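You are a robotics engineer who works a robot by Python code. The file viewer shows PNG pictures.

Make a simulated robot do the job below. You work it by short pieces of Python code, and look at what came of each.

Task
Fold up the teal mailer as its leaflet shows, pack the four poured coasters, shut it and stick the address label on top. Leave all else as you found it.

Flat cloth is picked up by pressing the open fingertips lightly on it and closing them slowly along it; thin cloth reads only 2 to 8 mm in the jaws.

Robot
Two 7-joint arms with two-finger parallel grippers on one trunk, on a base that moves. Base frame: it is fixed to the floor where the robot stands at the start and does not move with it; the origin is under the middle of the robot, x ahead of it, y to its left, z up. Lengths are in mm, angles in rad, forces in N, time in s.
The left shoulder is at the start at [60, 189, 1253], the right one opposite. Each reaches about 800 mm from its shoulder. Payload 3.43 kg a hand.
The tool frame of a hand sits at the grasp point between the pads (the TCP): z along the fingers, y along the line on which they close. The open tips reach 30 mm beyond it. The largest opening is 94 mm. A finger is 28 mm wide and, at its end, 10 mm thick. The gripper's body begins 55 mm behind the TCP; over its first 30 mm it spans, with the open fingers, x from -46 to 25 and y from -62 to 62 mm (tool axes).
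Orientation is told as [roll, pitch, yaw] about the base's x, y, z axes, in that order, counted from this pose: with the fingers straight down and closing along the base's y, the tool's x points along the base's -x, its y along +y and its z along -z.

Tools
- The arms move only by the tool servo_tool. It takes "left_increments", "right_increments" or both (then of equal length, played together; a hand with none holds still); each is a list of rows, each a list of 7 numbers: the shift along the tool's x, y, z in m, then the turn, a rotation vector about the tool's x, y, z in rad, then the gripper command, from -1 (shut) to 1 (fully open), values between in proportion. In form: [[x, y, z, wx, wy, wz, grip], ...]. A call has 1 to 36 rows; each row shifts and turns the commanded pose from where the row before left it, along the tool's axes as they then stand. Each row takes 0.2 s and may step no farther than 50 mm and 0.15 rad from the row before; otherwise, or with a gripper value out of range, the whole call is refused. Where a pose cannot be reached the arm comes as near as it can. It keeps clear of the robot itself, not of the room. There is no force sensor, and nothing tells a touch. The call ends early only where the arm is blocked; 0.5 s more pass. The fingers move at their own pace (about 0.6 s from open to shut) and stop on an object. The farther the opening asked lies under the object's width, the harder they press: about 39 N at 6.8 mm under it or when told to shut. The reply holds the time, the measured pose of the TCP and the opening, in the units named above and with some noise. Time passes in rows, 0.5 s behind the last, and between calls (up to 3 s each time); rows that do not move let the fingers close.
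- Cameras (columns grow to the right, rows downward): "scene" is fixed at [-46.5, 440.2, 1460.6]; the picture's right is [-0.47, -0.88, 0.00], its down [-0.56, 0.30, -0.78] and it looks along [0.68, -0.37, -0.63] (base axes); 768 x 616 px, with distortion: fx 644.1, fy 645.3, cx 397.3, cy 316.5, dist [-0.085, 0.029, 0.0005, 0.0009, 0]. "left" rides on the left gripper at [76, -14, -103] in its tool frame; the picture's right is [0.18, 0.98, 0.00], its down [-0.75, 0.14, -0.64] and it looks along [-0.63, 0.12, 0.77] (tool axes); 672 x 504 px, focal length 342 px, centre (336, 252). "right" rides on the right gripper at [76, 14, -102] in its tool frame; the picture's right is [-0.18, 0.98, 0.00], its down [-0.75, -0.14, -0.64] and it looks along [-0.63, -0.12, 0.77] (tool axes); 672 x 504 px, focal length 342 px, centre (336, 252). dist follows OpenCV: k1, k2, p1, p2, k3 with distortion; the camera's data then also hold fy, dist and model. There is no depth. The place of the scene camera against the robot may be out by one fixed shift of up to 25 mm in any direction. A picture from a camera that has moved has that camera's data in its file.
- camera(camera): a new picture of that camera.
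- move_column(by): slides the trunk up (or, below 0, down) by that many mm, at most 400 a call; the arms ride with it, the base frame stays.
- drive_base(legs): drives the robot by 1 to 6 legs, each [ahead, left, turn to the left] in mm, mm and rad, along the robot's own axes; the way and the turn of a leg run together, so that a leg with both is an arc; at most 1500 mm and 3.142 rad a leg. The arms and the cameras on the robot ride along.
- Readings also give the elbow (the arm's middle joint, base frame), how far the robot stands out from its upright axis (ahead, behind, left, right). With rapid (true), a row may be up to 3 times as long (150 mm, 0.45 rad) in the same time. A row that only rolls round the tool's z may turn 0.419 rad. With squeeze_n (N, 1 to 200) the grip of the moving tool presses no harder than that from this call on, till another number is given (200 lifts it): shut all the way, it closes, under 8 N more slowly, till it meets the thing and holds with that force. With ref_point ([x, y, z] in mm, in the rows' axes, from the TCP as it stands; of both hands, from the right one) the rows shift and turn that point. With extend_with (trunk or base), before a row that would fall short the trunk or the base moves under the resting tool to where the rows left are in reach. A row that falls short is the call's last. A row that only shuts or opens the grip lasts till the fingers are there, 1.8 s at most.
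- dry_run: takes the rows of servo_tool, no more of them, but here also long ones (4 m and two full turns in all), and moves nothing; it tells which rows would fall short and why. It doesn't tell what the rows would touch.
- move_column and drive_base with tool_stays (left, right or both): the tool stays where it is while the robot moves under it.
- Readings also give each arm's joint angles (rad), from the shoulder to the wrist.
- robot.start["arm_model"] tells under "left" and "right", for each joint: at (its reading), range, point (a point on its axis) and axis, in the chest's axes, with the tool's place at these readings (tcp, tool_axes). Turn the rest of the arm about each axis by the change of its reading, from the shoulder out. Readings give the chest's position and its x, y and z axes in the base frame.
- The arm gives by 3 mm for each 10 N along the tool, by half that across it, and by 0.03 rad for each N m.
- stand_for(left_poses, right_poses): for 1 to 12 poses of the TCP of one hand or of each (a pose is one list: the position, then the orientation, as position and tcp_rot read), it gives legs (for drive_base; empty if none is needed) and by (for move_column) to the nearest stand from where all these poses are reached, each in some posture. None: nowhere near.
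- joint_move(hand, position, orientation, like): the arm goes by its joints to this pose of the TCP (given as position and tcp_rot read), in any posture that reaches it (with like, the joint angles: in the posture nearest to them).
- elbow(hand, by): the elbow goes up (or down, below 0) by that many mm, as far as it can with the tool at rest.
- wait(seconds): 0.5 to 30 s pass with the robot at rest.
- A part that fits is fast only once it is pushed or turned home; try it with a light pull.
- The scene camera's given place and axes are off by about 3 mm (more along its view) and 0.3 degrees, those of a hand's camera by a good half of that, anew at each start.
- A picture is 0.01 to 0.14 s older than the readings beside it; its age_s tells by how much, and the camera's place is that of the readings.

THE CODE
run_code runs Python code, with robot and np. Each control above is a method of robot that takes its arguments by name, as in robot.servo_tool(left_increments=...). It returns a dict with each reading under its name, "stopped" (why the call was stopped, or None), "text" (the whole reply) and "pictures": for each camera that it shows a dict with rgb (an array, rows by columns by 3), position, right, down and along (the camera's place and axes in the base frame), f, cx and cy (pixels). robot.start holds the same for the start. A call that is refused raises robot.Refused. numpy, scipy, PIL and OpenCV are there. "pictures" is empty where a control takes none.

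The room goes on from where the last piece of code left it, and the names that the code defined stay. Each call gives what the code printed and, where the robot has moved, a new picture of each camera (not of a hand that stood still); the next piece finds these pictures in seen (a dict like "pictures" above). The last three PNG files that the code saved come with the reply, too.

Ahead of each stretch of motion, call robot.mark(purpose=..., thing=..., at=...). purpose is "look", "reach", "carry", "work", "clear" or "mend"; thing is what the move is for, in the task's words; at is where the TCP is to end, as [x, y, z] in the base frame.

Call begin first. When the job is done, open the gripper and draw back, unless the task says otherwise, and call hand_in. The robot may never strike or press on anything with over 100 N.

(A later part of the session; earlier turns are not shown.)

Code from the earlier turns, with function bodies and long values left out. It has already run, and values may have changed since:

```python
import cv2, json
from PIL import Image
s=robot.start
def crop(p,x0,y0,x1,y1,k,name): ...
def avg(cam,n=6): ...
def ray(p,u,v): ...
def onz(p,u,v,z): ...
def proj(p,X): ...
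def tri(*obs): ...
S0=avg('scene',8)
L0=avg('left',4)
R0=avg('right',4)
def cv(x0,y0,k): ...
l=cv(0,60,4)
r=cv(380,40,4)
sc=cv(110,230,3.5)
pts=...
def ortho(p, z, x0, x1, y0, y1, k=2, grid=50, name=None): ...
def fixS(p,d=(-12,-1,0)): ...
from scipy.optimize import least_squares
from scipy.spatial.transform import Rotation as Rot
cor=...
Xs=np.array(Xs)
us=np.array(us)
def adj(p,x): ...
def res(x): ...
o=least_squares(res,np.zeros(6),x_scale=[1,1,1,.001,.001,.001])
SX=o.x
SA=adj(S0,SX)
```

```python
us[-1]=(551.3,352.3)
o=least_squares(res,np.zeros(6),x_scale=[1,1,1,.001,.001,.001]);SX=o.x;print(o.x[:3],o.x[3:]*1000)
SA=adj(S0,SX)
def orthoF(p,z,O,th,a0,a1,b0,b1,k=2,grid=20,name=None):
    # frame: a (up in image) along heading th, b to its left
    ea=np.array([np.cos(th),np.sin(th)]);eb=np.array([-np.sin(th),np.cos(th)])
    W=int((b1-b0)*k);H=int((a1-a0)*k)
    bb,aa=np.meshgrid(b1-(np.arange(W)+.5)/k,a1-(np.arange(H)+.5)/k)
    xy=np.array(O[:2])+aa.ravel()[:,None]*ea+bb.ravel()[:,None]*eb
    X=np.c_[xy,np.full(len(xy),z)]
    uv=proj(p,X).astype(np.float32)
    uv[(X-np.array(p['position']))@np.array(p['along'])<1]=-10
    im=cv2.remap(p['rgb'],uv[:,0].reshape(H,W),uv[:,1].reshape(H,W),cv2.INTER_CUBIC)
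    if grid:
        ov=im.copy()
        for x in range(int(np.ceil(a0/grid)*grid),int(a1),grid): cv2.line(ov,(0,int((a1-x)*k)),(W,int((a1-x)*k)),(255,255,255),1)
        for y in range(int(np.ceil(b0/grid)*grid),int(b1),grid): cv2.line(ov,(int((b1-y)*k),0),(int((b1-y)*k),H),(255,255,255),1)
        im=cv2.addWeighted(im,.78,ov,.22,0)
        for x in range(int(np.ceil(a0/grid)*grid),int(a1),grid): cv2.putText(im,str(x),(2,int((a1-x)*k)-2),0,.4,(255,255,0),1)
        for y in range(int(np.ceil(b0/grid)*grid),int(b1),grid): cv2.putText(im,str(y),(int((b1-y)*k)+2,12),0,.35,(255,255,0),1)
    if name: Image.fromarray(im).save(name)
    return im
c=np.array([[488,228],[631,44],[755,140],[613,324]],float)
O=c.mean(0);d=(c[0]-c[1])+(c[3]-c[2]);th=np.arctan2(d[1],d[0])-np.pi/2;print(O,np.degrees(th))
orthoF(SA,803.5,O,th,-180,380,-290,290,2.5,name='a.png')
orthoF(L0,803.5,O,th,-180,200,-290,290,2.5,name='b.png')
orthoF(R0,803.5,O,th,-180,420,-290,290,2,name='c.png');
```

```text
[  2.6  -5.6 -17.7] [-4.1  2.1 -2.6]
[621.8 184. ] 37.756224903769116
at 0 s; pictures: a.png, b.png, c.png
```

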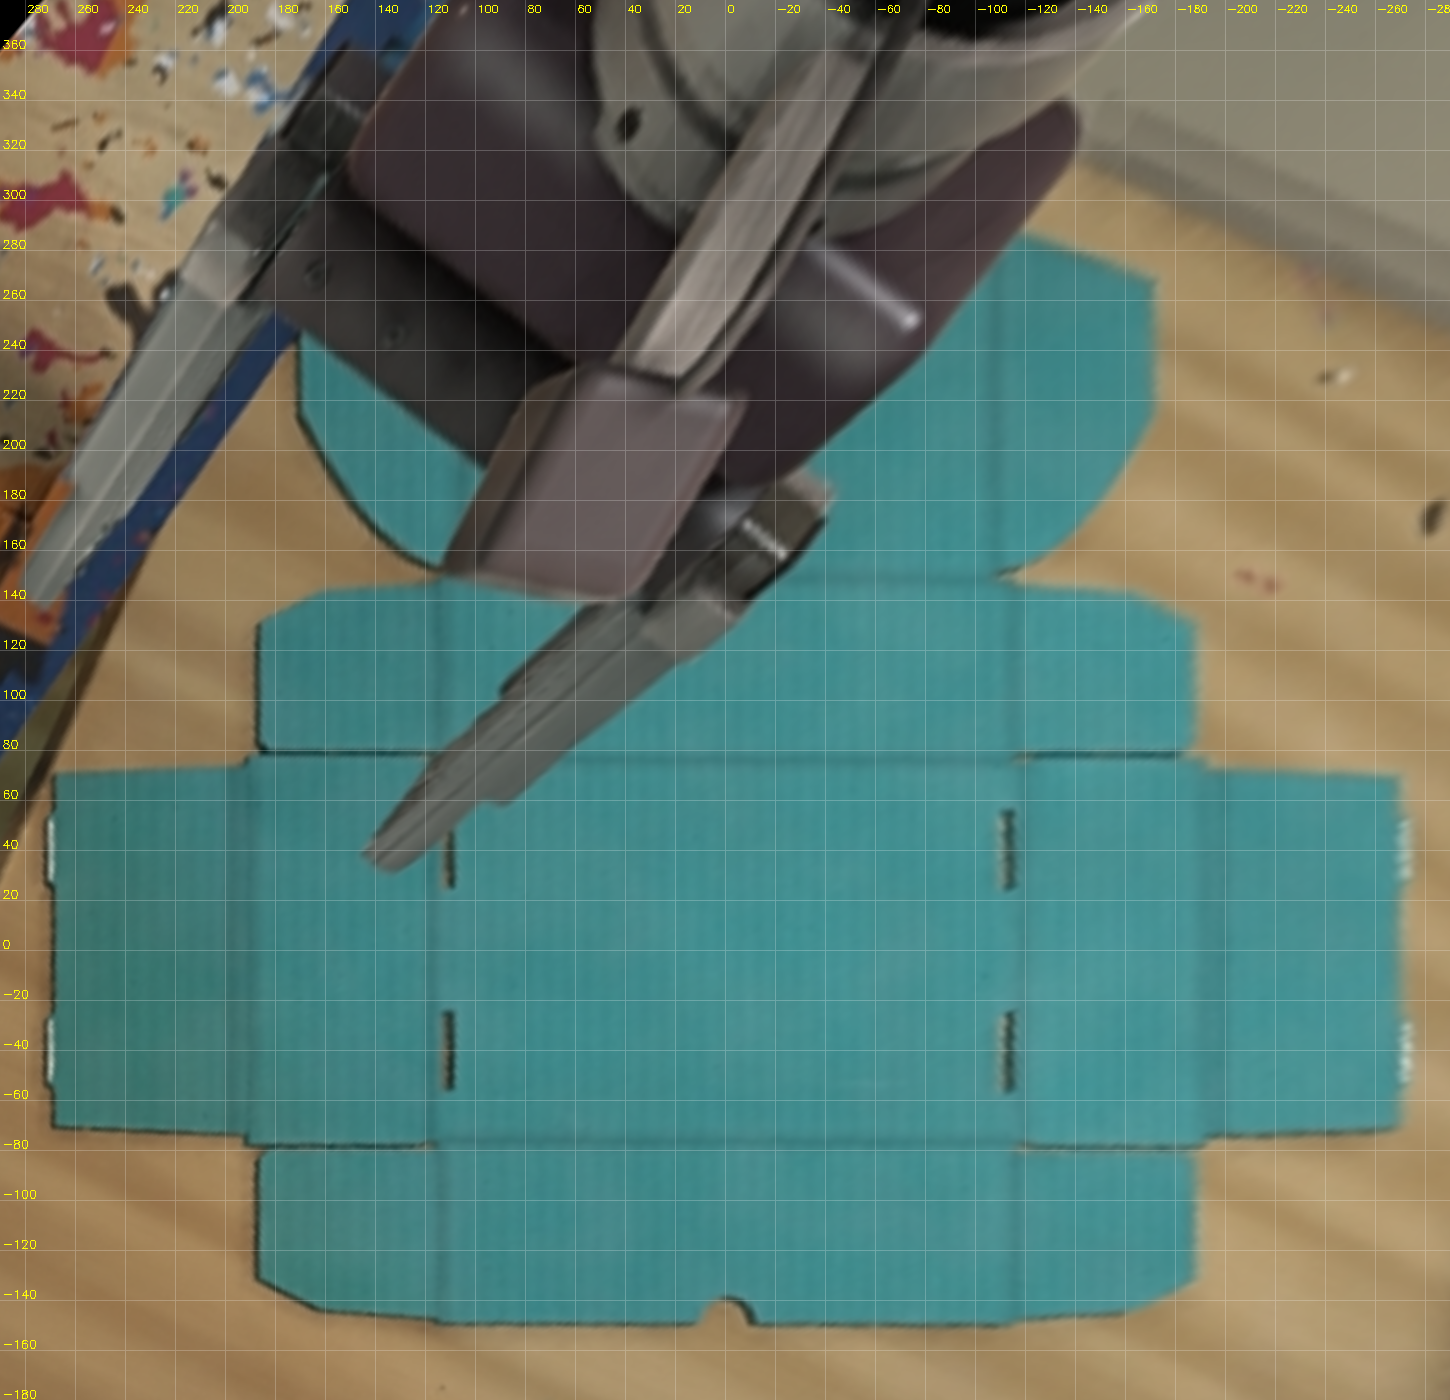

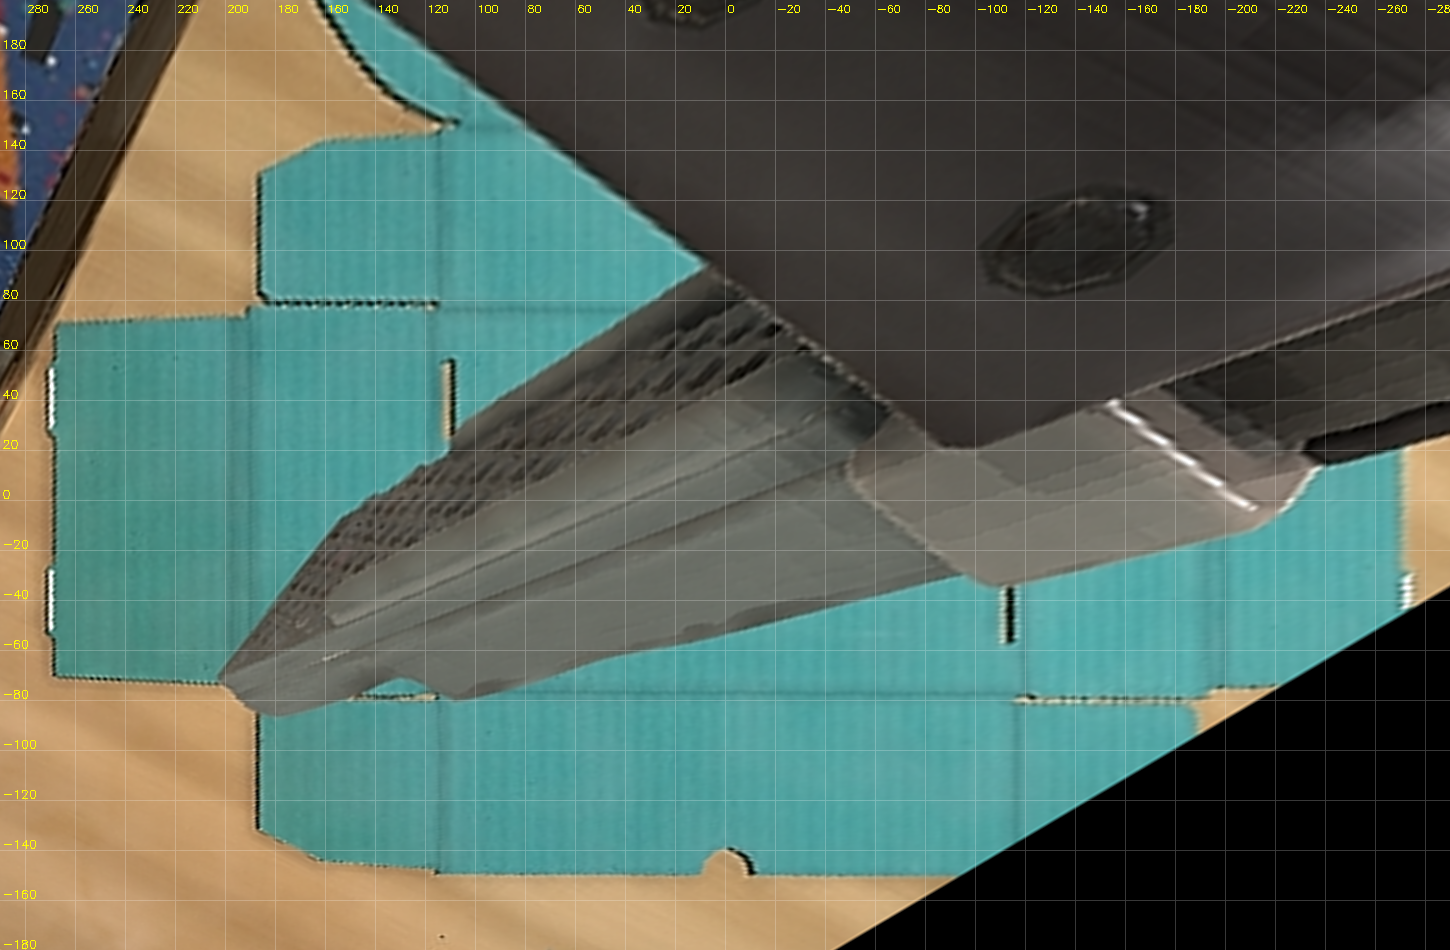

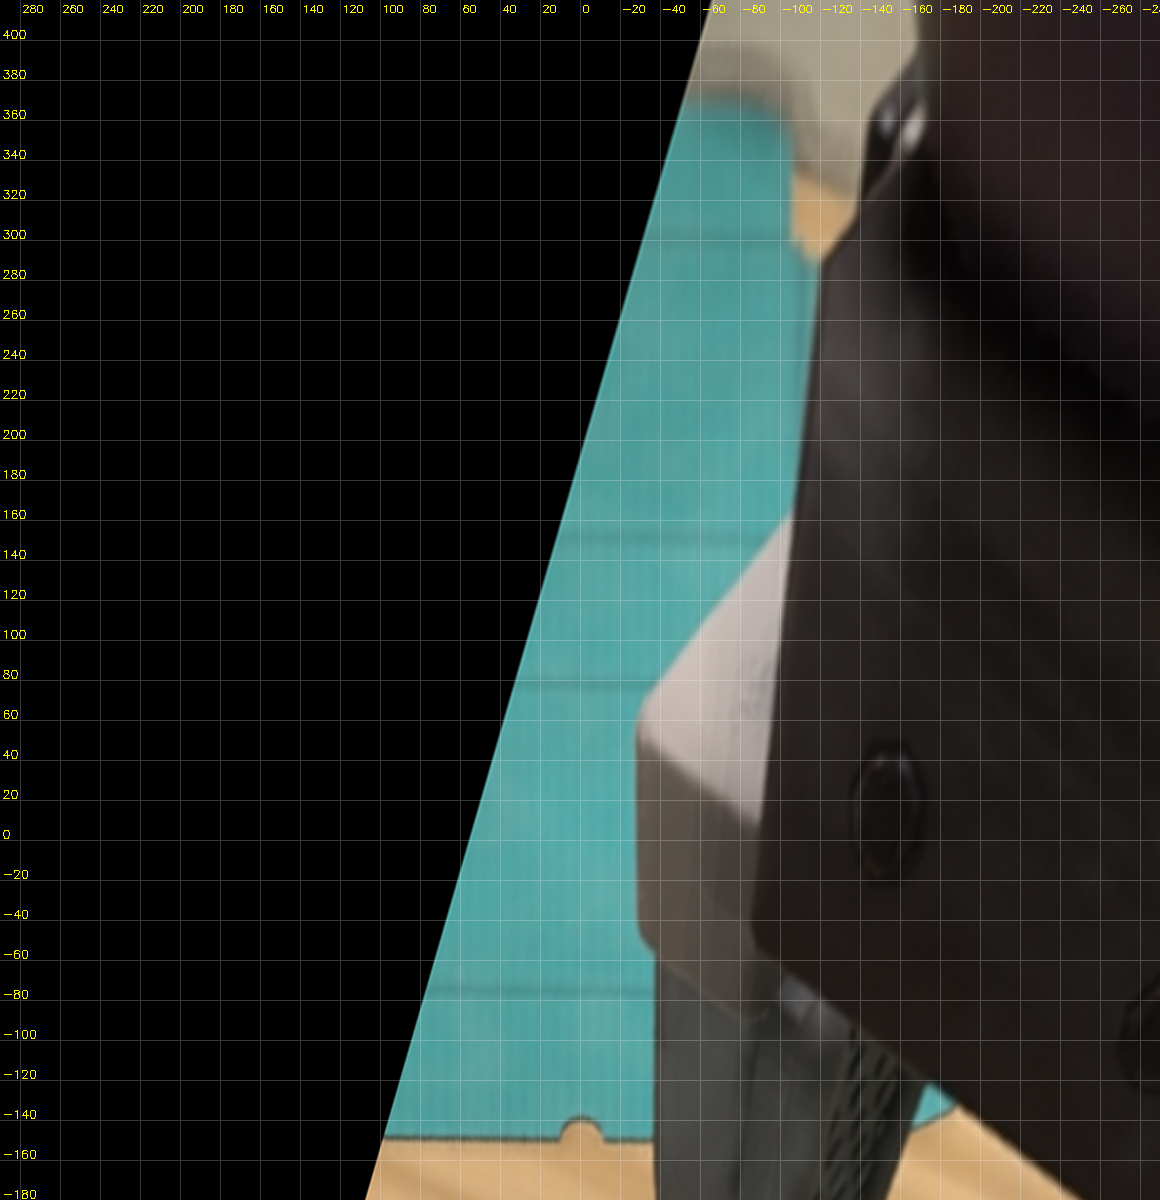

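```python
src=np.float32([[368.5,80],[520.5,35.5],[561,173],[425,241]]);dst=np.float32([[0,0],[1400,0],[1400,1000],[0,1000]])
Image.fromarray(cv2.warpPerspective(S0['rgb'],cv2.getPerspectiveTransform(src,dst),(1400,1000),flags=cv2.INTER_CUBIC)).save('a.png')
R00=np.diag([-1.,1,-1])
def Rrpy(e): return Rot.from_euler('xyz',e).as_matrix()@R00
def rpy(R): return Rot.from_matrix(R@R00).as_euler('xyz')
def planeview(p,Oo,ex,ey,x0,x1,y0,y1,k,grid=10):
    W=int((x1-x0)*k);H=int((y1-y0)*k)
    xx,yy=np.meshgrid(x0+(np.arange(W)+.5)/k,y1-(np.arange(H)+.5)/k)
    X=np.array(Oo)+xx.ravel()[:,None]*np.array(ex)+yy.ravel()[:,None]*np.array(ey)
    uv=proj(p,X).astype(np.float32)
    im=cv2.remap(p['rgb'],uv[:,0].reshape(H,W),uv[:,1].reshape(H,W),cv2.INTER_CUBIC)
    ov=im.copy()
    for x in range(int(np.ceil(x0/grid)*grid),int(x1),grid): cv2.line(ov,(int((x-x0)*k),0),(int((x-x0)*k),H),(255,255,255),1)
    for y in range(int(np.ceil(y0/grid)*grid),int(y1),grid): cv2.line(ov,(0,int((y1-y)*k)),(W,int((y1-y)*k)),(255,255,255),1)
    im=cv2.addWeighted(im,.8,ov,.2,0)
    for x in range(int(np.ceil(x0/grid)*grid),int(x1),grid): cv2.putText(im,str(x),(int((x-x0)*k)+2,12),0,.4,(255,255,0),1)
    for y in range(int(np.ceil(y0/grid)*grid),int(y1),grid): cv2.putText(im,str(y),(2,int((y1-y)*k)-2),0,.4,(255,255,0),1)
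    return im
RL=Rrpy(s['left_tcp_rot']);pL=np.array(s['left_position'])
g=lambda im:(255*(im/255.)**.6).astype(np.uint8)
i1=planeview(L0,pL+47*RL[:,1],RL[:,0],-RL[:,2],-30,30,-45,60,8)
i2=planeview(L0,pL-47*RL[:,1],RL[:,0],-RL[:,2],-30,30,-45,60,8)
i3=planeview(SA,pL+14*RL[:,0],-RL[:,1],-RL[:,2],20,90,-45,60,8)
Image.fromarray(g(np.hstack([i1,i2,i3]))).save('b.png')
crop(S0,20,100,300,480,3.5,'c.png')
for nm,p,u,v in[('Sfront',SA,640,369),('Sfront',SA,500,490),('Sfront',SA,365,611),('Sleft',SA,283,612),('Sleft',SA,180,476),('Lleft',L0,319,30),('Lleft',L0,335,300),('Rfront',R0,220,190),('Rfront',R0,582,40),('Rfront',R0,671,0)]:
    print(nm,onz(p,u,v,802))
```

```text
Sfront [ 375.6 -197.2  802. ]
Sfront [302.2 104.3 802. ]
Sfront [245.3 312.1 802. ]
Sleft [283.4 386.7 802. ]
Sleft [502.3 437.1 802. ]
Lleft [308.3 395.4 802. ]
Lleft [682.1 480.  802. ]
Rfront [ 404. -341.  802.]
Rfront [318.7  47.1 802. ]
Rfront [301.2 114.7 802. ]
at 0 s; pictures: a.png, b.png, c.png
```

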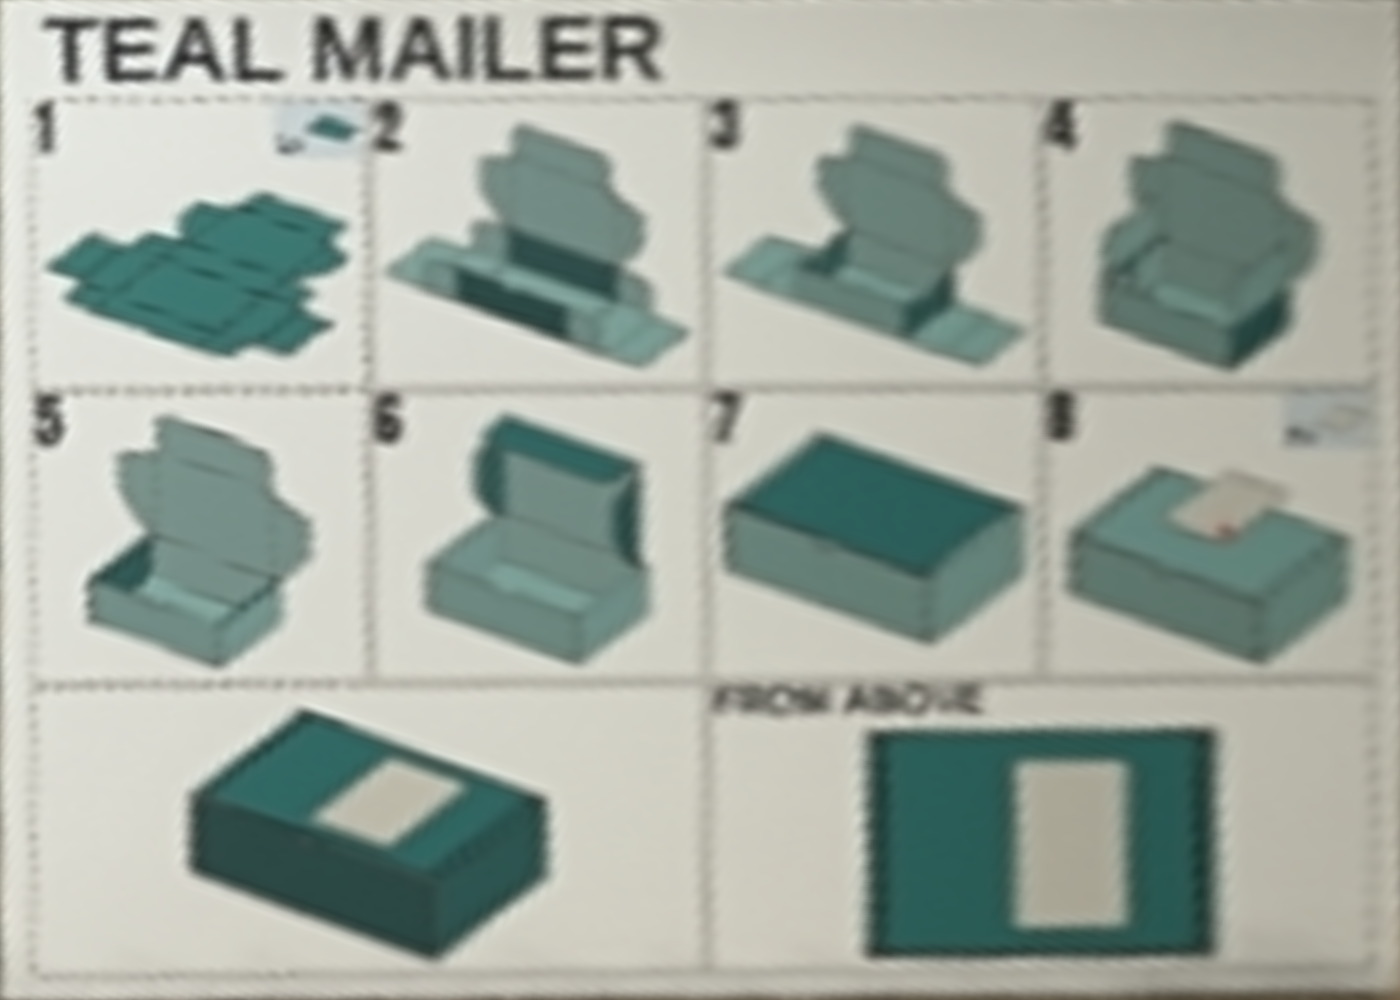

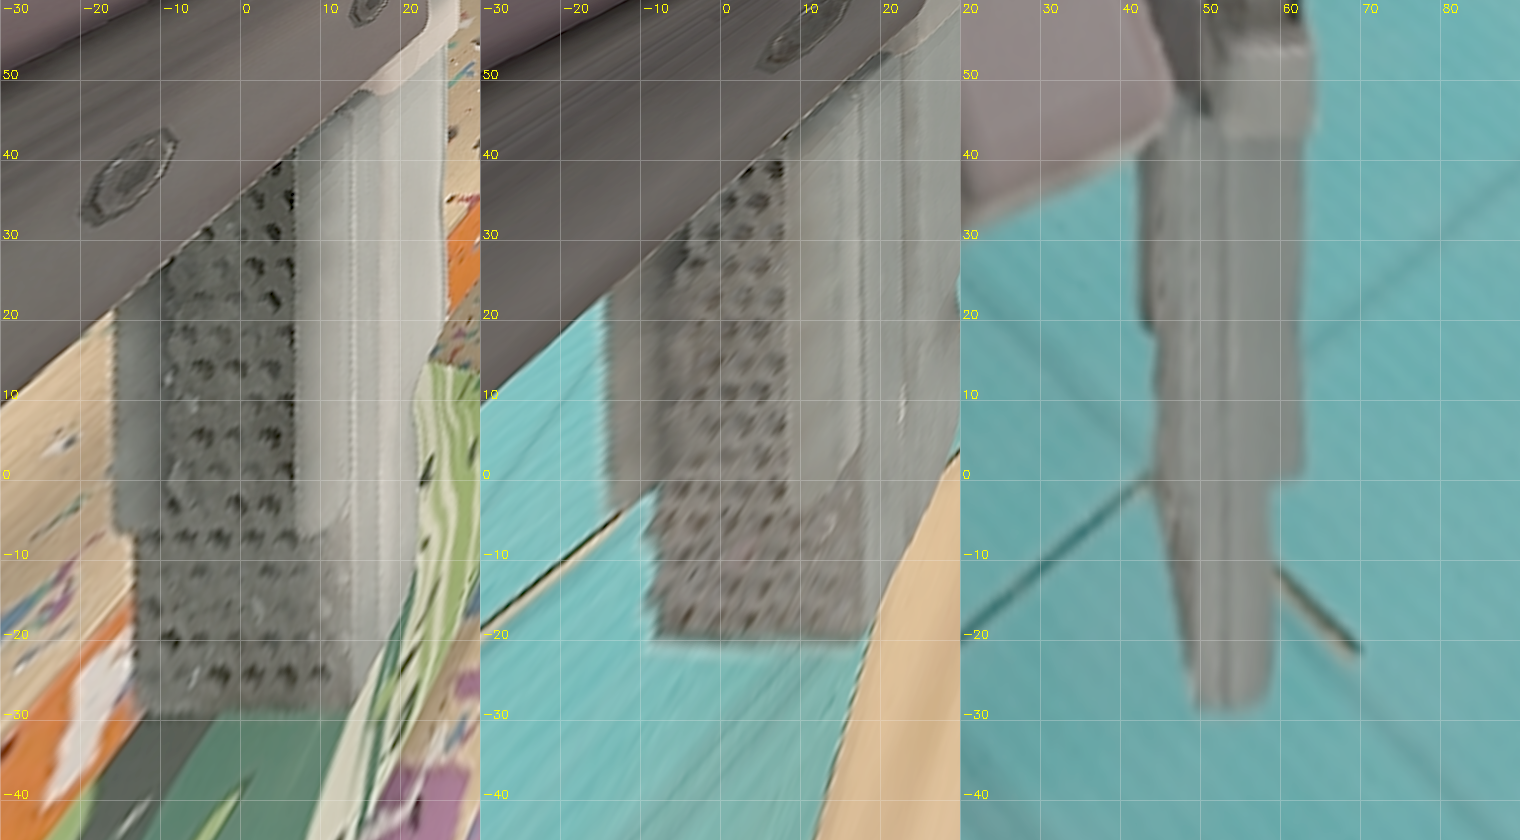

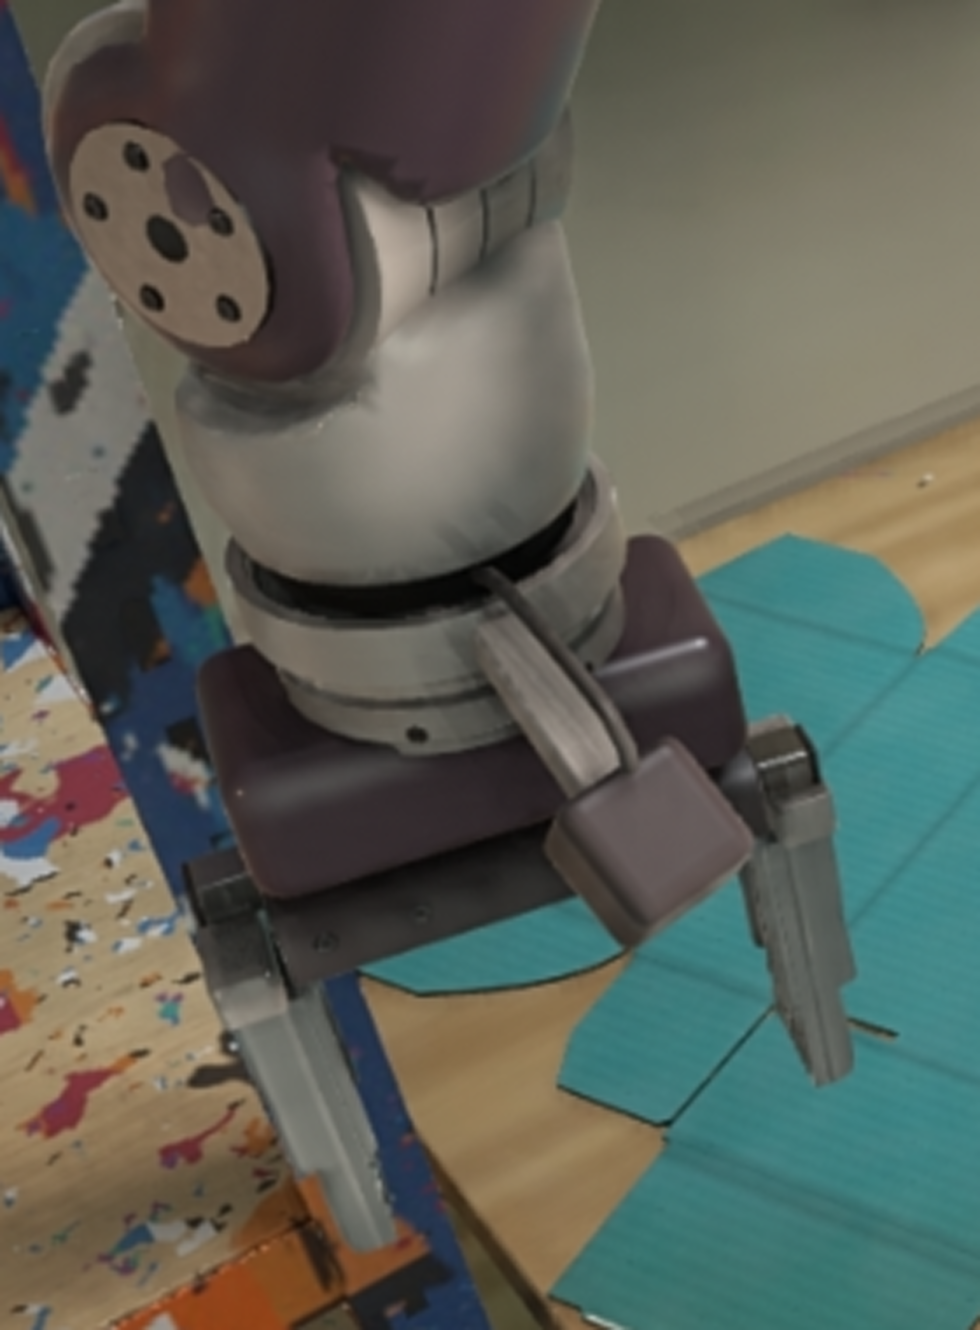

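```python
TT=np.radians(12.8);TO=np.array([240.,378])
i1=orthoF(SA,802,TO,TT,-60,720,-1080,60,1.25,grid=50,name='a.png')
i1=orthoF(SA,802,TO,TT,-40,60,-720,40,2,grid=20);i2=orthoF(R0,802,TO,TT,-40,60,-720,40,2,grid=20)
Image.fromarray(np.vstack([i1,i2])).save('b.png')
crop(L0,300,40,480,320,4,'c.png')
def toT(X): d=np.array(X[:2])-TO; return np.array([d[0]*np.cos(TT)+d[1]*np.sin(TT),-d[0]*np.sin(TT)+d[1]*np.cos(TT)])
print(toT(O),toT([0,0]))
for u,v in[(340,72),(355,70),(347,305),(390,305)]: print([toT(onz(L0,u,v,z)) for z in(0,400,802)])
for u,v in[(137,423),(55,195),(98,440)]: print([toT(onz(SA,u,v,z)) for z in(802,900,1000,1100,1200)])
```

```text
[ 329.3 -273.8] [-317.8 -315.4]
[array([279.8,  24.9]), array([194. ,  22.9]), array([107.8,  20.8])]
[array([275.9,  72.2]), array([191.4,  54.3]), array([106.5,  36.3])]
[array([1380.8,   26.8]), array([925.1,  24.1]), array([467.2,  21.5])]
[array([1390.2,  251.1]), array([931.4, 173.1]), array([470.2,  94.7])]
[array([384.9,   3.9]), array([285.6,  21.4]), array([184.3,  39.2]), array([83., 57.]), array([-18.2,  74.8])]
[array([1107.5, -125.4]), array([897.7, -88.2]), array([683.7, -50.2]), array([469.7, -12.2]), array([255.6,  25.8])]
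[array([390.5,  55.7]), array([290.4,  65.2]), array([188.2,  75. ]), array([86.1, 84.7]), array([-16.1,  94.4])]
at 0 s; pictures: a.png, b.png, c.png
```

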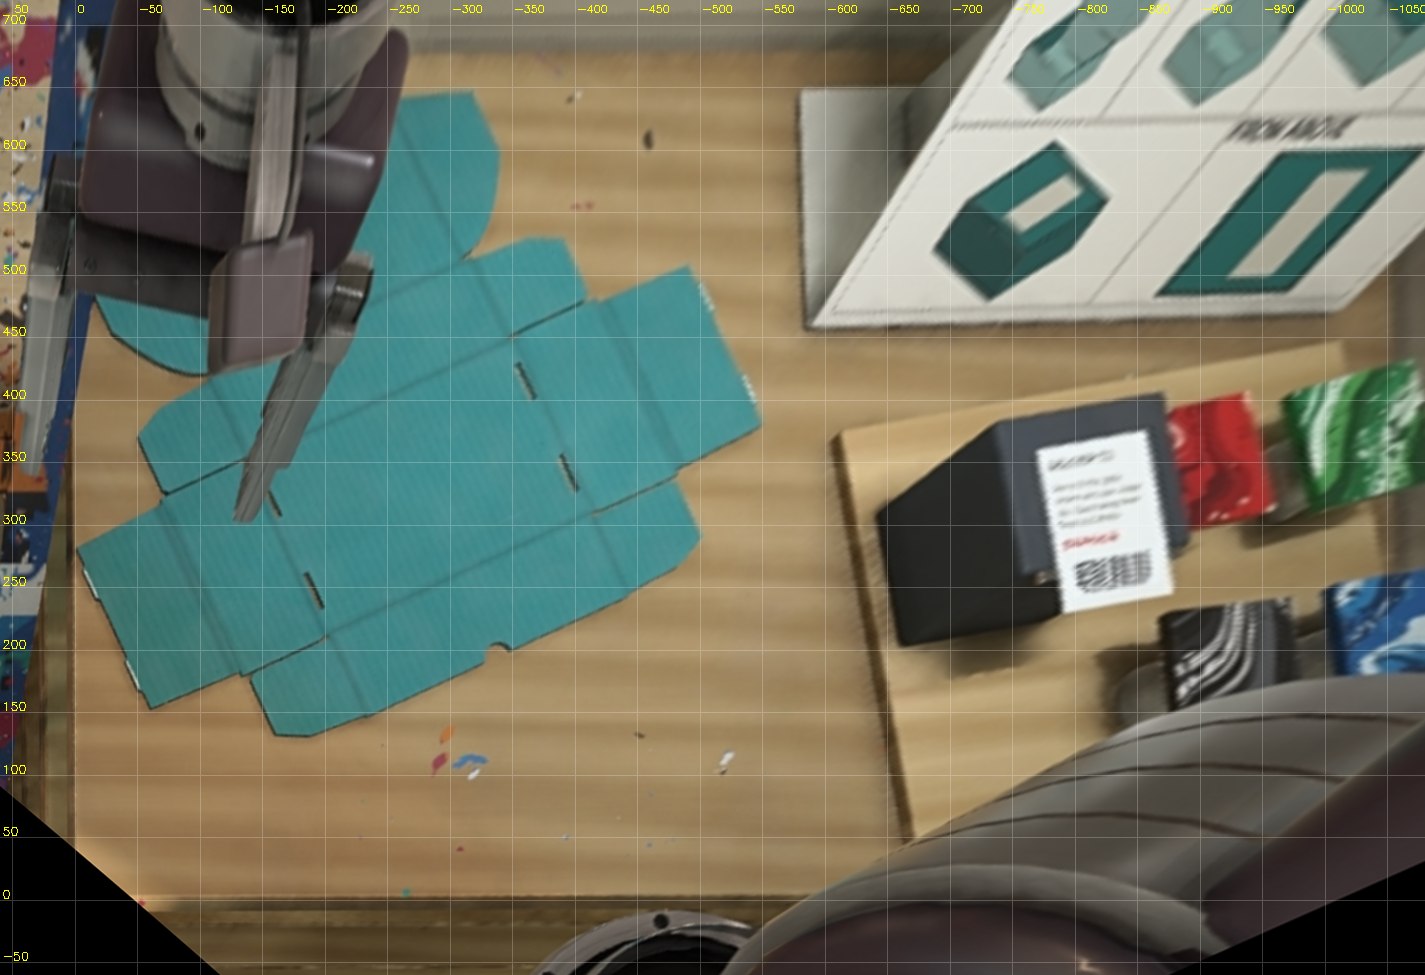

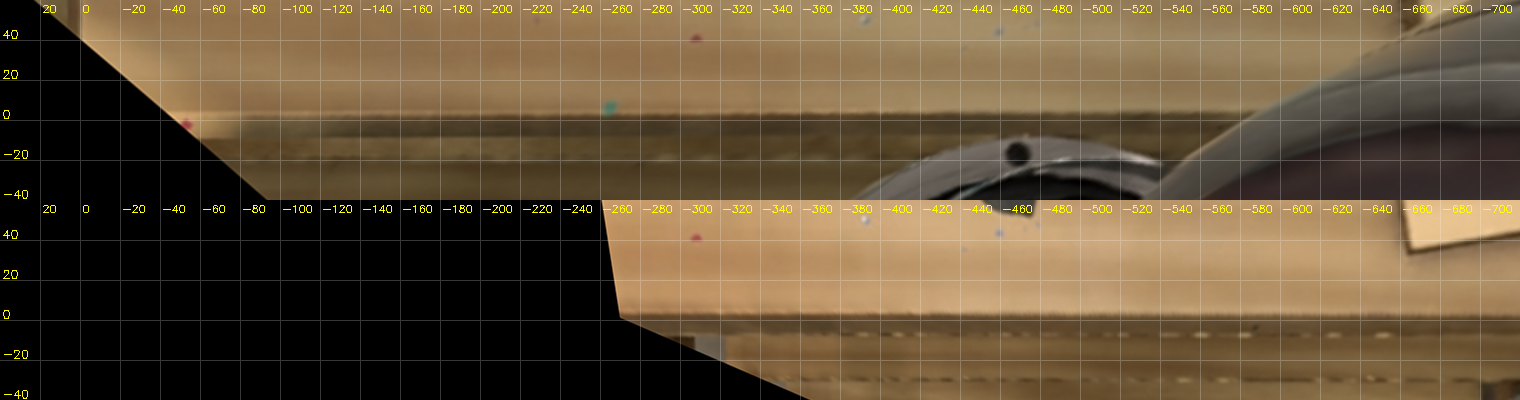

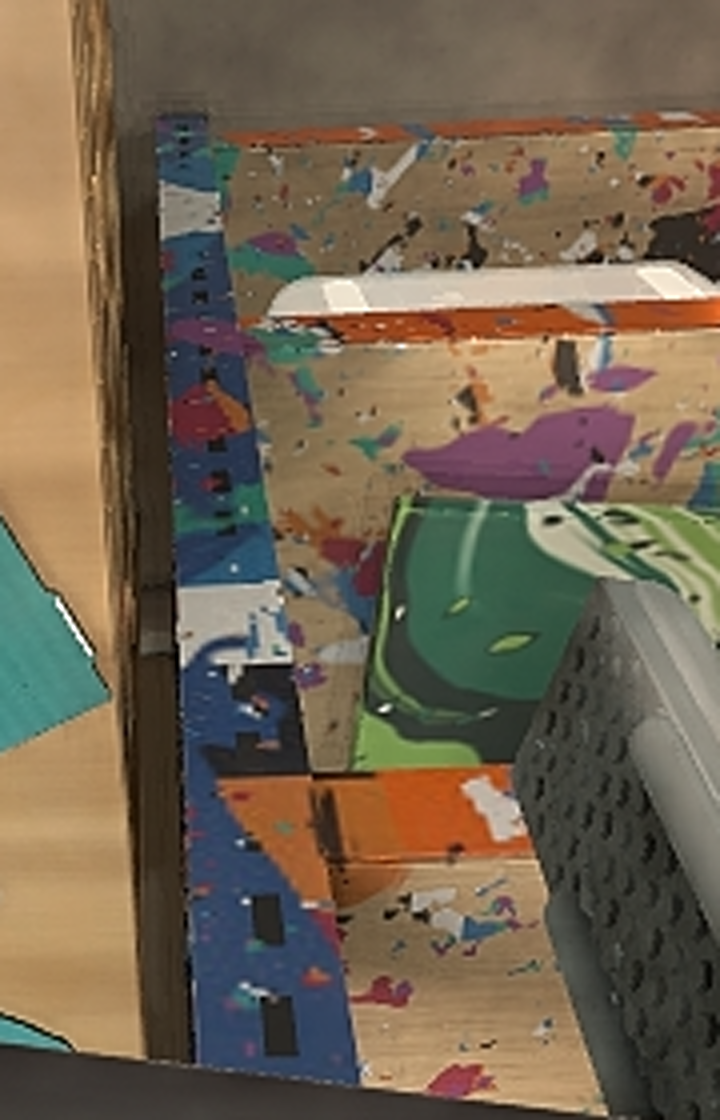

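```python
from scipy.interpolate import PchipInterpolator
from scipy.spatial.transform import Slerp
D=np.radians
def Rz(a): return Rot.from_rotvec([0,0,a]).as_matrix()
def Ry(a): return Rot.from_rotvec([0,a,0]).as_matrix()
def Rx(a): return Rot.from_rotvec([a,0,0]).as_matrix()
ZT=802.
class Fr:
    def __init__(s,o,th): s.o=np.array([o[0],o[1],ZT]);s.th=th;s.R=Rz(th)
    def p(s,a,b=None,h=None):
        v=np.array(a,float) if b is None else np.array([a,b,h],float)
        return s.o+v@s.R.T
    def inv(s,X): return (np.array(X,float)-s.o)@s.R
    def rot(s,yaw=0,fwd=0,left=0):
        # fingers down, yawed; then tips swung forward (+a) and left (+b), degrees
        return s.R@Rx(D(left))@Ry(-D(fwd))@Rz(D(yaw))@R00
TF=Fr(TO,TT)
B0=Fr(O,th)
last=dict(s)
CMD={h:[np.array(s[h+'_position'],float),Rrpy(s[h+'_tcp_rot']),1.0] for h in('left','right')}
def gv(mm): return float(np.clip(mm/47.-1,-1,1))
def torows(h,poses,start=None):
    p,R,g=start or CMD[h];rows=[]
    for q,Q,gg in poses:
        rows.append([*(R.T@(q-p)/1000),*Rot.from_matrix(R.T@Q).as_rotvec(),float(gg)]);p,R=q,Q
    return [[float(x) for x in r_] for r_ in rows]
def ang(A,B): return np.linalg.norm(Rot.from_matrix(A.T@B).as_rotvec())
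def path(start,wps,v=40,w=.125,n=None,ease=.6):
    W=[start]+list(wps)
    c=np.array([max(np.linalg.norm(b[0]-a[0])/v,ang(a[1],b[1])/w,1e-3) for a,b in zip(W,W[1:])]);t=np.r_[0,np.cumsum(c)]
    P=PchipInterpolator(t,np.array([x[0] for x in W]));S=Slerp(t,Rot.from_matrix(np.array([x[1] for x in W])));G=[x[2] for x in W]
    m=n or max(1,int(np.ceil(t[-1]+(1.0 if t[-1]>1.5 else 0))))
    while True:
        wt=np.ones(m)
        if m>=3: wt[0]=wt[-1]=1-ease
        if m>=7: wt[1]=wt[-2]=1-ease/3
        tt=np.minimum(np.cumsum(wt)/wt.sum()*t[-1],t[-1])
        out=[(P(x),S(x).as_matrix(),float(np.interp(x,t,G))) for x in tt]
        ok=all(np.linalg.norm(b[0]-a[0])<49 and ang(a[1],b[1])<.147 for a,b in zip([start]+out,out))
        if ok or n: 
            assert ok,'too few rows'
            return out
        m+=1
def meas(h,r=None):
    r=r or last; return np.array(r[h+'_position'],float),Rrpy(r[h+'_tcp_rot'])
def report(F=None):
    F=F or TF
    for h in('left','right'):
        p,R=meas(h);print(h,'at',F.inv(p),'err',F.R.T@(p-CMD[h][0]),'rot err mrad',F.R.T@Rot.from_matrix(R@CMD[h][1].T).as_rotvec()*1000,'open',last[h+'_opening'],'q',np.round(last[h+'_joint angles'],2).tolist())
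def run(L=None,R=None,F=None,quiet=False,**kw):
    global last
    n=max(len(L or[]),len(R or[]));P={}
    for h,x in(('left',L),('right',R)):
        if x: P[h]=list(x)+[x[-1]]*(n-len(x))
    for i in range(0,n,36):
        a={h+'_increments':torows(h,x[i:i+36]) for h,x in P.items()}
        r_=robot.servo_tool(**a,**kw);last={**last,**r_}
        for h,x in P.items(): CMD[h]=list(x[i:i+36][-1])
        if r_['stopped']: print('STOPPED',r_['stopped'],r_['text']);break
    if not quiet: report(F)
    return r_
def sync():
    for h in CMD: CMD[h][0],CMD[h][1]=meas(h)
def dry(L=None,R=None):
    n=max(len(L or[]),len(R or[]));a={}
    for h,x in(('left',L),('right',R)):
        if x: a[h+'_increments']=torows(h,list(x)+[x[-1]]*(n-len(x)))
    r_=robot.dry_run(**a);print(r_['text']);return r_
AM=s['arm_model']
def fk(h,q):
    m=AM[h];R=np.eye(3);t=np.zeros(3);pts=[]
    for i in range(7):
        a=np.array(m['axis'][i]);a/=np.linalg.norm(a);p=np.array(m['point'][i]);pts.append(R@p+t)
        Q=Rot.from_rotvec(a*(q[i]-m['at'][i])).as_matrix();t=t+R@(p-Q@p);R=R@Q
    return R@np.array(m['tcp'])+t,R@np.array(m['tool_axes']).T,np.array(pts)
def ik(h,p,R,chest,q0=None):
    cp,cR=chest;pl=cR.T@(p-cp);Rl=cR.T@R;m=AM[h];lo,hi=np.array(m['range']).T
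    q0=np.clip(np.array(m['at'] if q0 is None else q0),lo+.04,hi-.04)
    def f(q):
        a,b,_=fk(h,q);return np.r_[a-pl,300*Rot.from_matrix(b@Rl.T).as_rotvec(),.3*(q-q0)]
    o=least_squares(f,q0,bounds=(lo+.03,hi-.03));return o.x,np.linalg.norm(o.fun[:6])
def chestnow(): return np.array(last['chest position']),np.array(last['chest axes']).T
def chest_at(u,w,z,dth=0): 
    return np.r_[TF.p(u+7,w-7,0)[:2],z],Rz(TT+dth)@np.array(s['chest axes']).T
def tipTCP(tip,R,x=0,y=0,z=30): return np.array(tip)-R@np.array([x,y,z])
for z in(1255,1180,1120):
  ch=chest_at(-316,-313,z)
  for nm,h,tip,R in[('L0','left',B0.p(0,80,2),B0.rot(0,10)),('R0','right',B0.p(-35,-90,2),B0.rot(0,20)),('front','right',TF.p(-115,-370,-15),TF.rot(90,20)),('front2','right',TF.p(-55,-370,-15),TF.rot(90,25)),('tuck','right',TF.p(366,-380,0),TF.rot(0,25)),('side','right',TF.p(-15,-590,-15),TF.rot(0,0,25))]:
    q,e=ik(h,tipTCP(tip,R),R,ch);print(z,nm,np.round(q,2).tolist(),round(e,1))
# self-clearance probes with the present heading
for x,fw in[(260,25),(215,20),(200,10)]:
    R=Fr((0,0),0).rot(90,fw);print(x,fw);dry(R=[(tipTCP([x,-55,787],R),R,-1)])
```

```text
1255 L0 [-0.2, 1.65, -0.22, 1.06, 2.83, -0.5, -2.25] 16.5
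1255 R0 [-0.19, 1.62, 0.08, 0.66, 0.19, 0.46, -0.4] 0.0
1255 front [-1.15, 0.89, 1.09, 1.7, 0.48, -0.75, -0.81] 0.0
1255 front2 [-0.92, 0.93, 1.03, 1.66, 0.48, -0.81, -1.04] 0.0
1255 tuck [-0.23, 1.77, -0.03, 0.52, -0.22, 0.46, 0.41] 0.0
1255 side [0.66, 1.3, 0.21, 1.8, -1.89, -0.36, 1.2] 0.0
1180 L0 [-0.18, 1.27, 0.17, 0.95, -0.18, 0.61, 0.75] 0.0
1180 R0 [-0.19, 1.31, 0.21, 0.85, 0.2, 0.44, -0.41] 0.0
1180 front [-1.15, 0.58, 1.08, 1.97, 0.5, -0.7, -0.85] 0.0
1180 front2 [-0.92, 0.62, 1.03, 1.92, 0.51, -0.77, -1.08] 0.0
1180 tuck [-0.23, 1.39, 0.16, 0.77, -0.25, 0.4, 0.44] 0.0
1180 side [0.66, 0.5, 1.2, 1.29, 0.71, 0.54, -1.34] 0.0
1120 L0 [-0.18, 1.11, 0.18, 1.05, -0.16, 0.66, 0.74] 0.0
1120 R0 [-0.19, 1.13, 0.25, 0.94, 0.18, 0.49, -0.39] 0.0
1120 front [-1.15, 0.39, 0.93, 2.23, 0.55, -0.64, -0.91] 0.0
1120 front2 [-0.92, 0.42, 0.91, 2.16, 0.55, -0.7, -1.13] 0.0
1120 tuck [-0.23, 1.2, 0.21, 0.88, -0.23, 0.44, 0.42] 0.0
1120 side [0.66, 0.32, 1.1, 1.5, 0.64, 0.59, -1.26] 0.0
260 25
right hand would fall short: row 1 (row 1: the arm would meet the robot's body; short by 182.0 mm and 1.047 rad; the last pose is in reach with the trunk moved by -350.0 mm; with extend_with the robot looks for a place from which the rows are in reach)
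215 20
right hand would fall short: row 1 (row 1: the arm would meet the robot's body; short by 223.0 mm and 1.204 rad; the last pose is in reach with the trunk moved by -500.0 mm; with extend_with the robot looks for a place from which the rows are in reach)
200 10
right hand would fall short: row 1 (row 1: the arm would meet the robot's body; short by 220.0 mm and 1.169 rad; no clear posture reaches the last pose from here; it does with the base -71.0 mm ahead and 71.0 to the left; it does with the tool turned by [-0.175, 0.192, -0.035] rad about the base axes; with extend_with the robot looks for a place from which the rows are in reach)
at 0 s; pictures: scene
```

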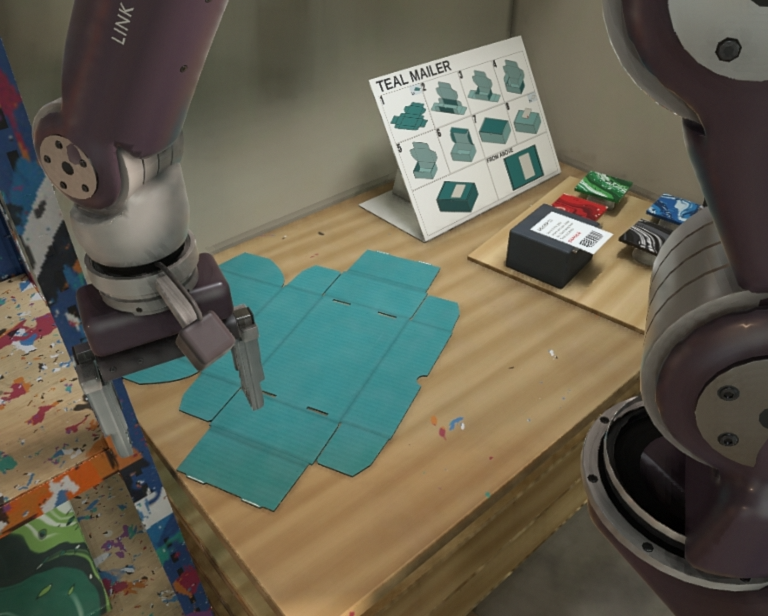

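```python
import time,re
F00=Fr((0,0),0)
def probe(h,y,R,z=800,x0=420):
    ps=[(tipTCP([x0,y,z],R),R,-1)]+[(tipTCP([x0-10*i,y,z],R),R,-1) for i in range(1,34)]
    t=robot.dry_run(**{h+'_increments':torows(h,ps)})['text']
    m=re.search(r'rows? (\d+)',t)
    return (x0-10*(int(m.group(1))-1) if m else None),t[:170]
t0=time.time()
for y in(-55,-150,-260):
    for yaw,fw,lf in[(90,0,0),(90,25,0),(0,0,0),(0,0,25)]:
        print(y,yaw,fw,lf,probe('right',y,F00.rot(yaw,fw,lf)))
print(time.time()-t0)
```

```text
-55 90 0 0 (190, "right hand would fall short: row 24, 25, 26, 27, 28, 29, 30, 31, 32, 33, 34 (row 24: the arm would meet the robot's body; short by 5.0 mm and 0.0 rad; no clear posture re")
-55 90 25 0 (290, "right hand would fall short: row 14, 15, 16, 17, 18, 19, 20, 21, 22, 23, 24, 25, 26, 27, 28, 29, 30, 31, 32, 33, 34 (row 14: the arm would meet the robot's body; short by")
-55 0 0 0 (190, "right hand would fall short: row 24, 25, 26, 27, 28, 29, 30, 31, 32, 33, 34 (row 24: the arm would meet the robot's body; short by 5.0 mm and 0.0 rad; no clear posture re")
-55 0 0 25 (180, "right hand would fall short: row 25, 27, 28, 29, 30, 31, 32, 33, 34 (row 25: the arm would meet the robot's body; short by 5.0 mm and 0.0 rad; the last pose is in reach w")
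-150 90 0 0 (180, "right hand would fall short: row 25, 26, 27, 28, 29, 30, 31, 32, 33, 34 (row 25: the arm would meet the robot's body; short by 8.0 mm and 0.0 rad; no clear posture reache")
-150 90 25 0 (400, 'right hand would fall short: row 3, 4, 5, 6, 7, 8, 9, 10, 11, 12, 13, 14, 15, 16, 17, 18, 19, 20, 21, 22, 23, 24, 25, 26, 27, 28, 29, 30, 31, 32, 33, 34 (row 3: joint 3, ')
-150 0 0 0 (180, "right hand would fall short: row 25, 26, 27, 28, 29, 30, 31, 32, 33, 34 (row 25: the arm would meet the robot's body; short by 9.0 mm and 0.0 rad; the last pose is in rea")
-150 0 0 25 (110, 'right hand would fall short: row 32, 33, 34 (row 32: joint 3, 7 at its end (1 is at the shoulder); short by 10.0 mm and 0.0 rad; another posture of the arm reaches the la')
-260 90 0 0 (None, 'every row is in reach')
-260 90 25 0 (420, 'right hand would fall short: row 1, 2, 3, 4, 5, 6, 7, 8, 9, 10, 11, 12, 13, 14, 15, 16, 17, 18, 19, 20, 21, 22, 23, 24, 25, 26, 27, 28, 29, 30, 31, 32, 33, 34 (row 1: joi')
-260 0 0 0 (None, 'every row is in reach')
-260 0 0 25 (None, 'every row is in reach')
11.973691463470459
at 0 s; pictures: scene
```

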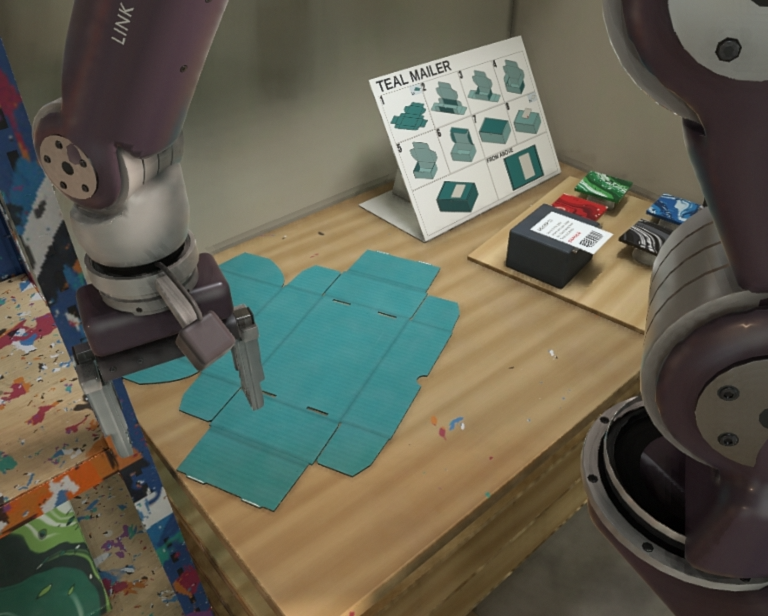

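```python
def mark(purpose,thing,at): robot.mark(purpose=purpose,thing=thing,at=[float(x) for x in at])
def hold(F,a,b,h,fwd=0,yaw=0,op=94):
    R=F.rot(yaw,fwd);return (tipTCP(F.p(a-13,b,h),R,x=13),R,gv(op))
mark('reach','teal mailer',hold(B0,0,45,2,20)[0])
r_=robot.drive_base(legs=[[0,0,float(TT)]]);last={**last,**r_};print(r_['text'])
r_=robot.move_column(by=-75);last={**last,**r_};print(r_['text'])
sync();report()
B1=Fr(TF.p(46.5,-320,0),TT)
def lerpF(A,B,t): return Fr(A.o+(B.o-A.o)*t,A.th+(B.th-A.th)*t)
Lr=path(CMD['left'],[hold(B0,-20,60,70,18),hold(B0,0,45,12,20)])
drag=[hold(lerpF(B0,B1,t),0,45,-1,20*(1-t)) for t in np.linspace(0,1,12)]
dry(L=Lr+drag)
```

```text
t: 1.4
left_position: [235.4, 482.2, 1087.4]
left_tcp_rot: [0.003, 0.002, 0.222]
left_opening: 94.1
left_joint angles: [0.693, 0.337, 0.384, 1.857, -0.003, 0.564, -0.689]
left_elbow: [126.8, 346.6, 1499.1]
right_position: [332.2, -106.5, 1064.4]
right_tcp_rot: [0.002, 0.002, 0.224]
right_opening: 94.0
right_joint angles: [-0.04, -0.031, 0.716, 2.136, 0.005, 0.321, 0.035]
right_elbow: [217.3, -137.3, 1516.6]
trunk travel left (down, up): [-825.0, 165.0]
robot x, y, heading: [-2.7, -0.7, 0.221]
stands out: [391.0, 259.0, 479.0, 259.0]
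chest position: [2.3, 0.9, 1255.7]
chest axes: [[0.9752, 0.2214, -0.001], [-0.2214, 0.9752, -0.0003], [0.0009, 0.0005, 1.0]]
t: 2.9
left_position: [235.1, 482.4, 1014.1]
left_tcp_rot: [0.003, 0.002, 0.222]
left_opening: 94.1
left_joint angles: [0.693, 0.332, 0.386, 1.854, -0.003, 0.569, -0.689]
left_elbow: [127.8, 344.1, 1424.9]
right_position: [332.9, -107.1, 991.1]
right_tcp_rot: [0.002, 0.002, 0.224]
right_opening: 94.0
right_joint angles: [-0.04, -0.037, 0.716, 2.136, 0.005, 0.328, 0.035]
right_elbow: [216.4, -140.9, 1440.5]
trunk travel left (down, up): [-750.0, 240.0]
robot x, y, heading: [-2.7, -1.0, 0.221]
stands out: [391.0, 259.0, 480.0, 259.0]
chest position: [2.1, -0.3, 1180.8]
chest axes: [[0.9753, 0.2208, -0.0009], [-0.2208, 0.9753, -0.0006], [0.0007, 0.0008, 1.0]]
left at [ 18.4 102.9 212.1] err [0. 0. 0.] rot err mrad [0. 0. 0.] open 94.1 q [0.69, 0.33, 0.39, 1.85, -0.0, 0.57, -0.69]
right at [ -16.9 -493.6  189.1] err [0. 0. 0.] rot err mrad [0. 0. 0.] open 94.0 q [-0.04, -0.04, 0.72, 2.14, 0.0, 0.33, 0.04]
every row is in reach
at 3 s; pictures: scene, right, left
```

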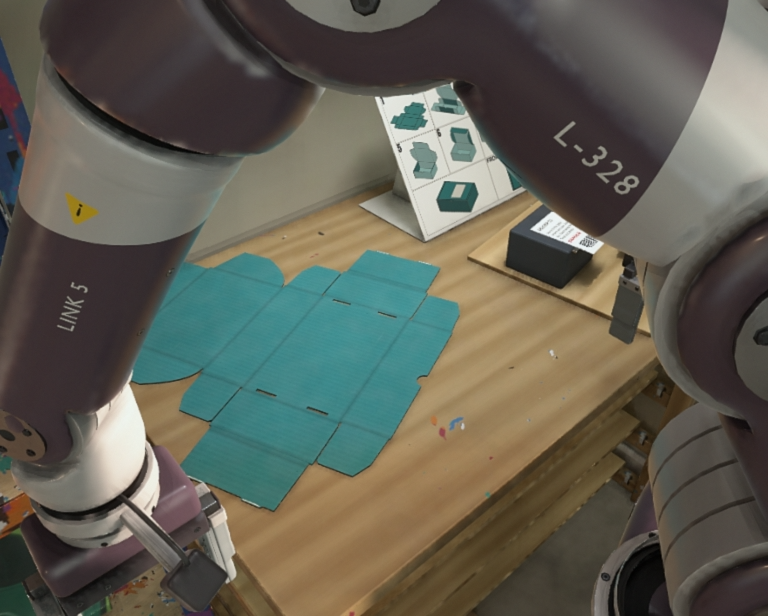

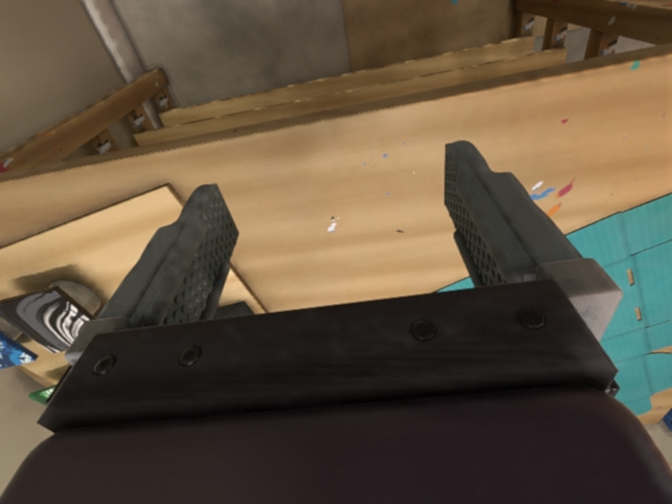

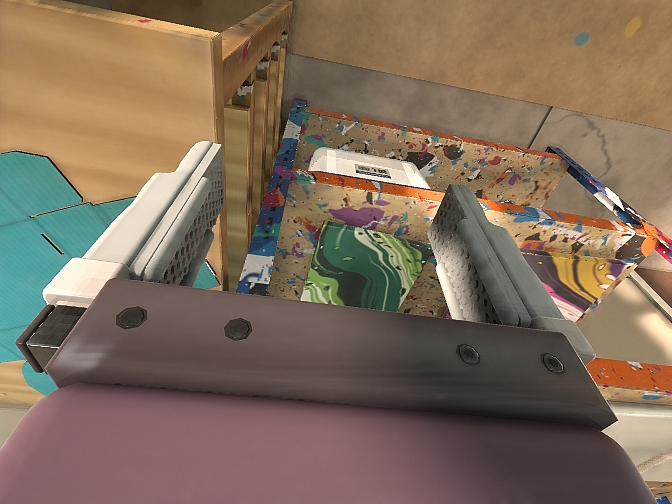

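```python
S1=adj(avg('scene',4),SX);R1=avg('right',3)
mark('reach','teal mailer',hold(B0,0,45,0,20)[0])
Lr=path(CMD['left'],[hold(B0,-20,60,70,18),hold(B0,0,45,12,20)])+[hold(B0,0,45,h,20) for h in(5,1,-1)]
run(L=Lr,F=B0)
orthoF(S1,803.5,O,th,60,400,-200,200,3,name='a.png');
```

```text
left at [-11.8  43.   33.4] err [-0.7 -2.   1.8] rot err mrad [-1.9 -3.9  2.3] open 94.1 q [-0.28, 1.22, 0.3, 0.89, -0.49, 0.5, 1.13]
right at [-408.   -55.1  185.9] err [-1.4 -1.8 -3.2] rot err mrad [0. 0. 0.] open 94.0 q [-0.04, -0.03, 0.72, 2.13, 0.0, 0.32, 0.04]
at 7 s; pictures: scene, left, a.png
```

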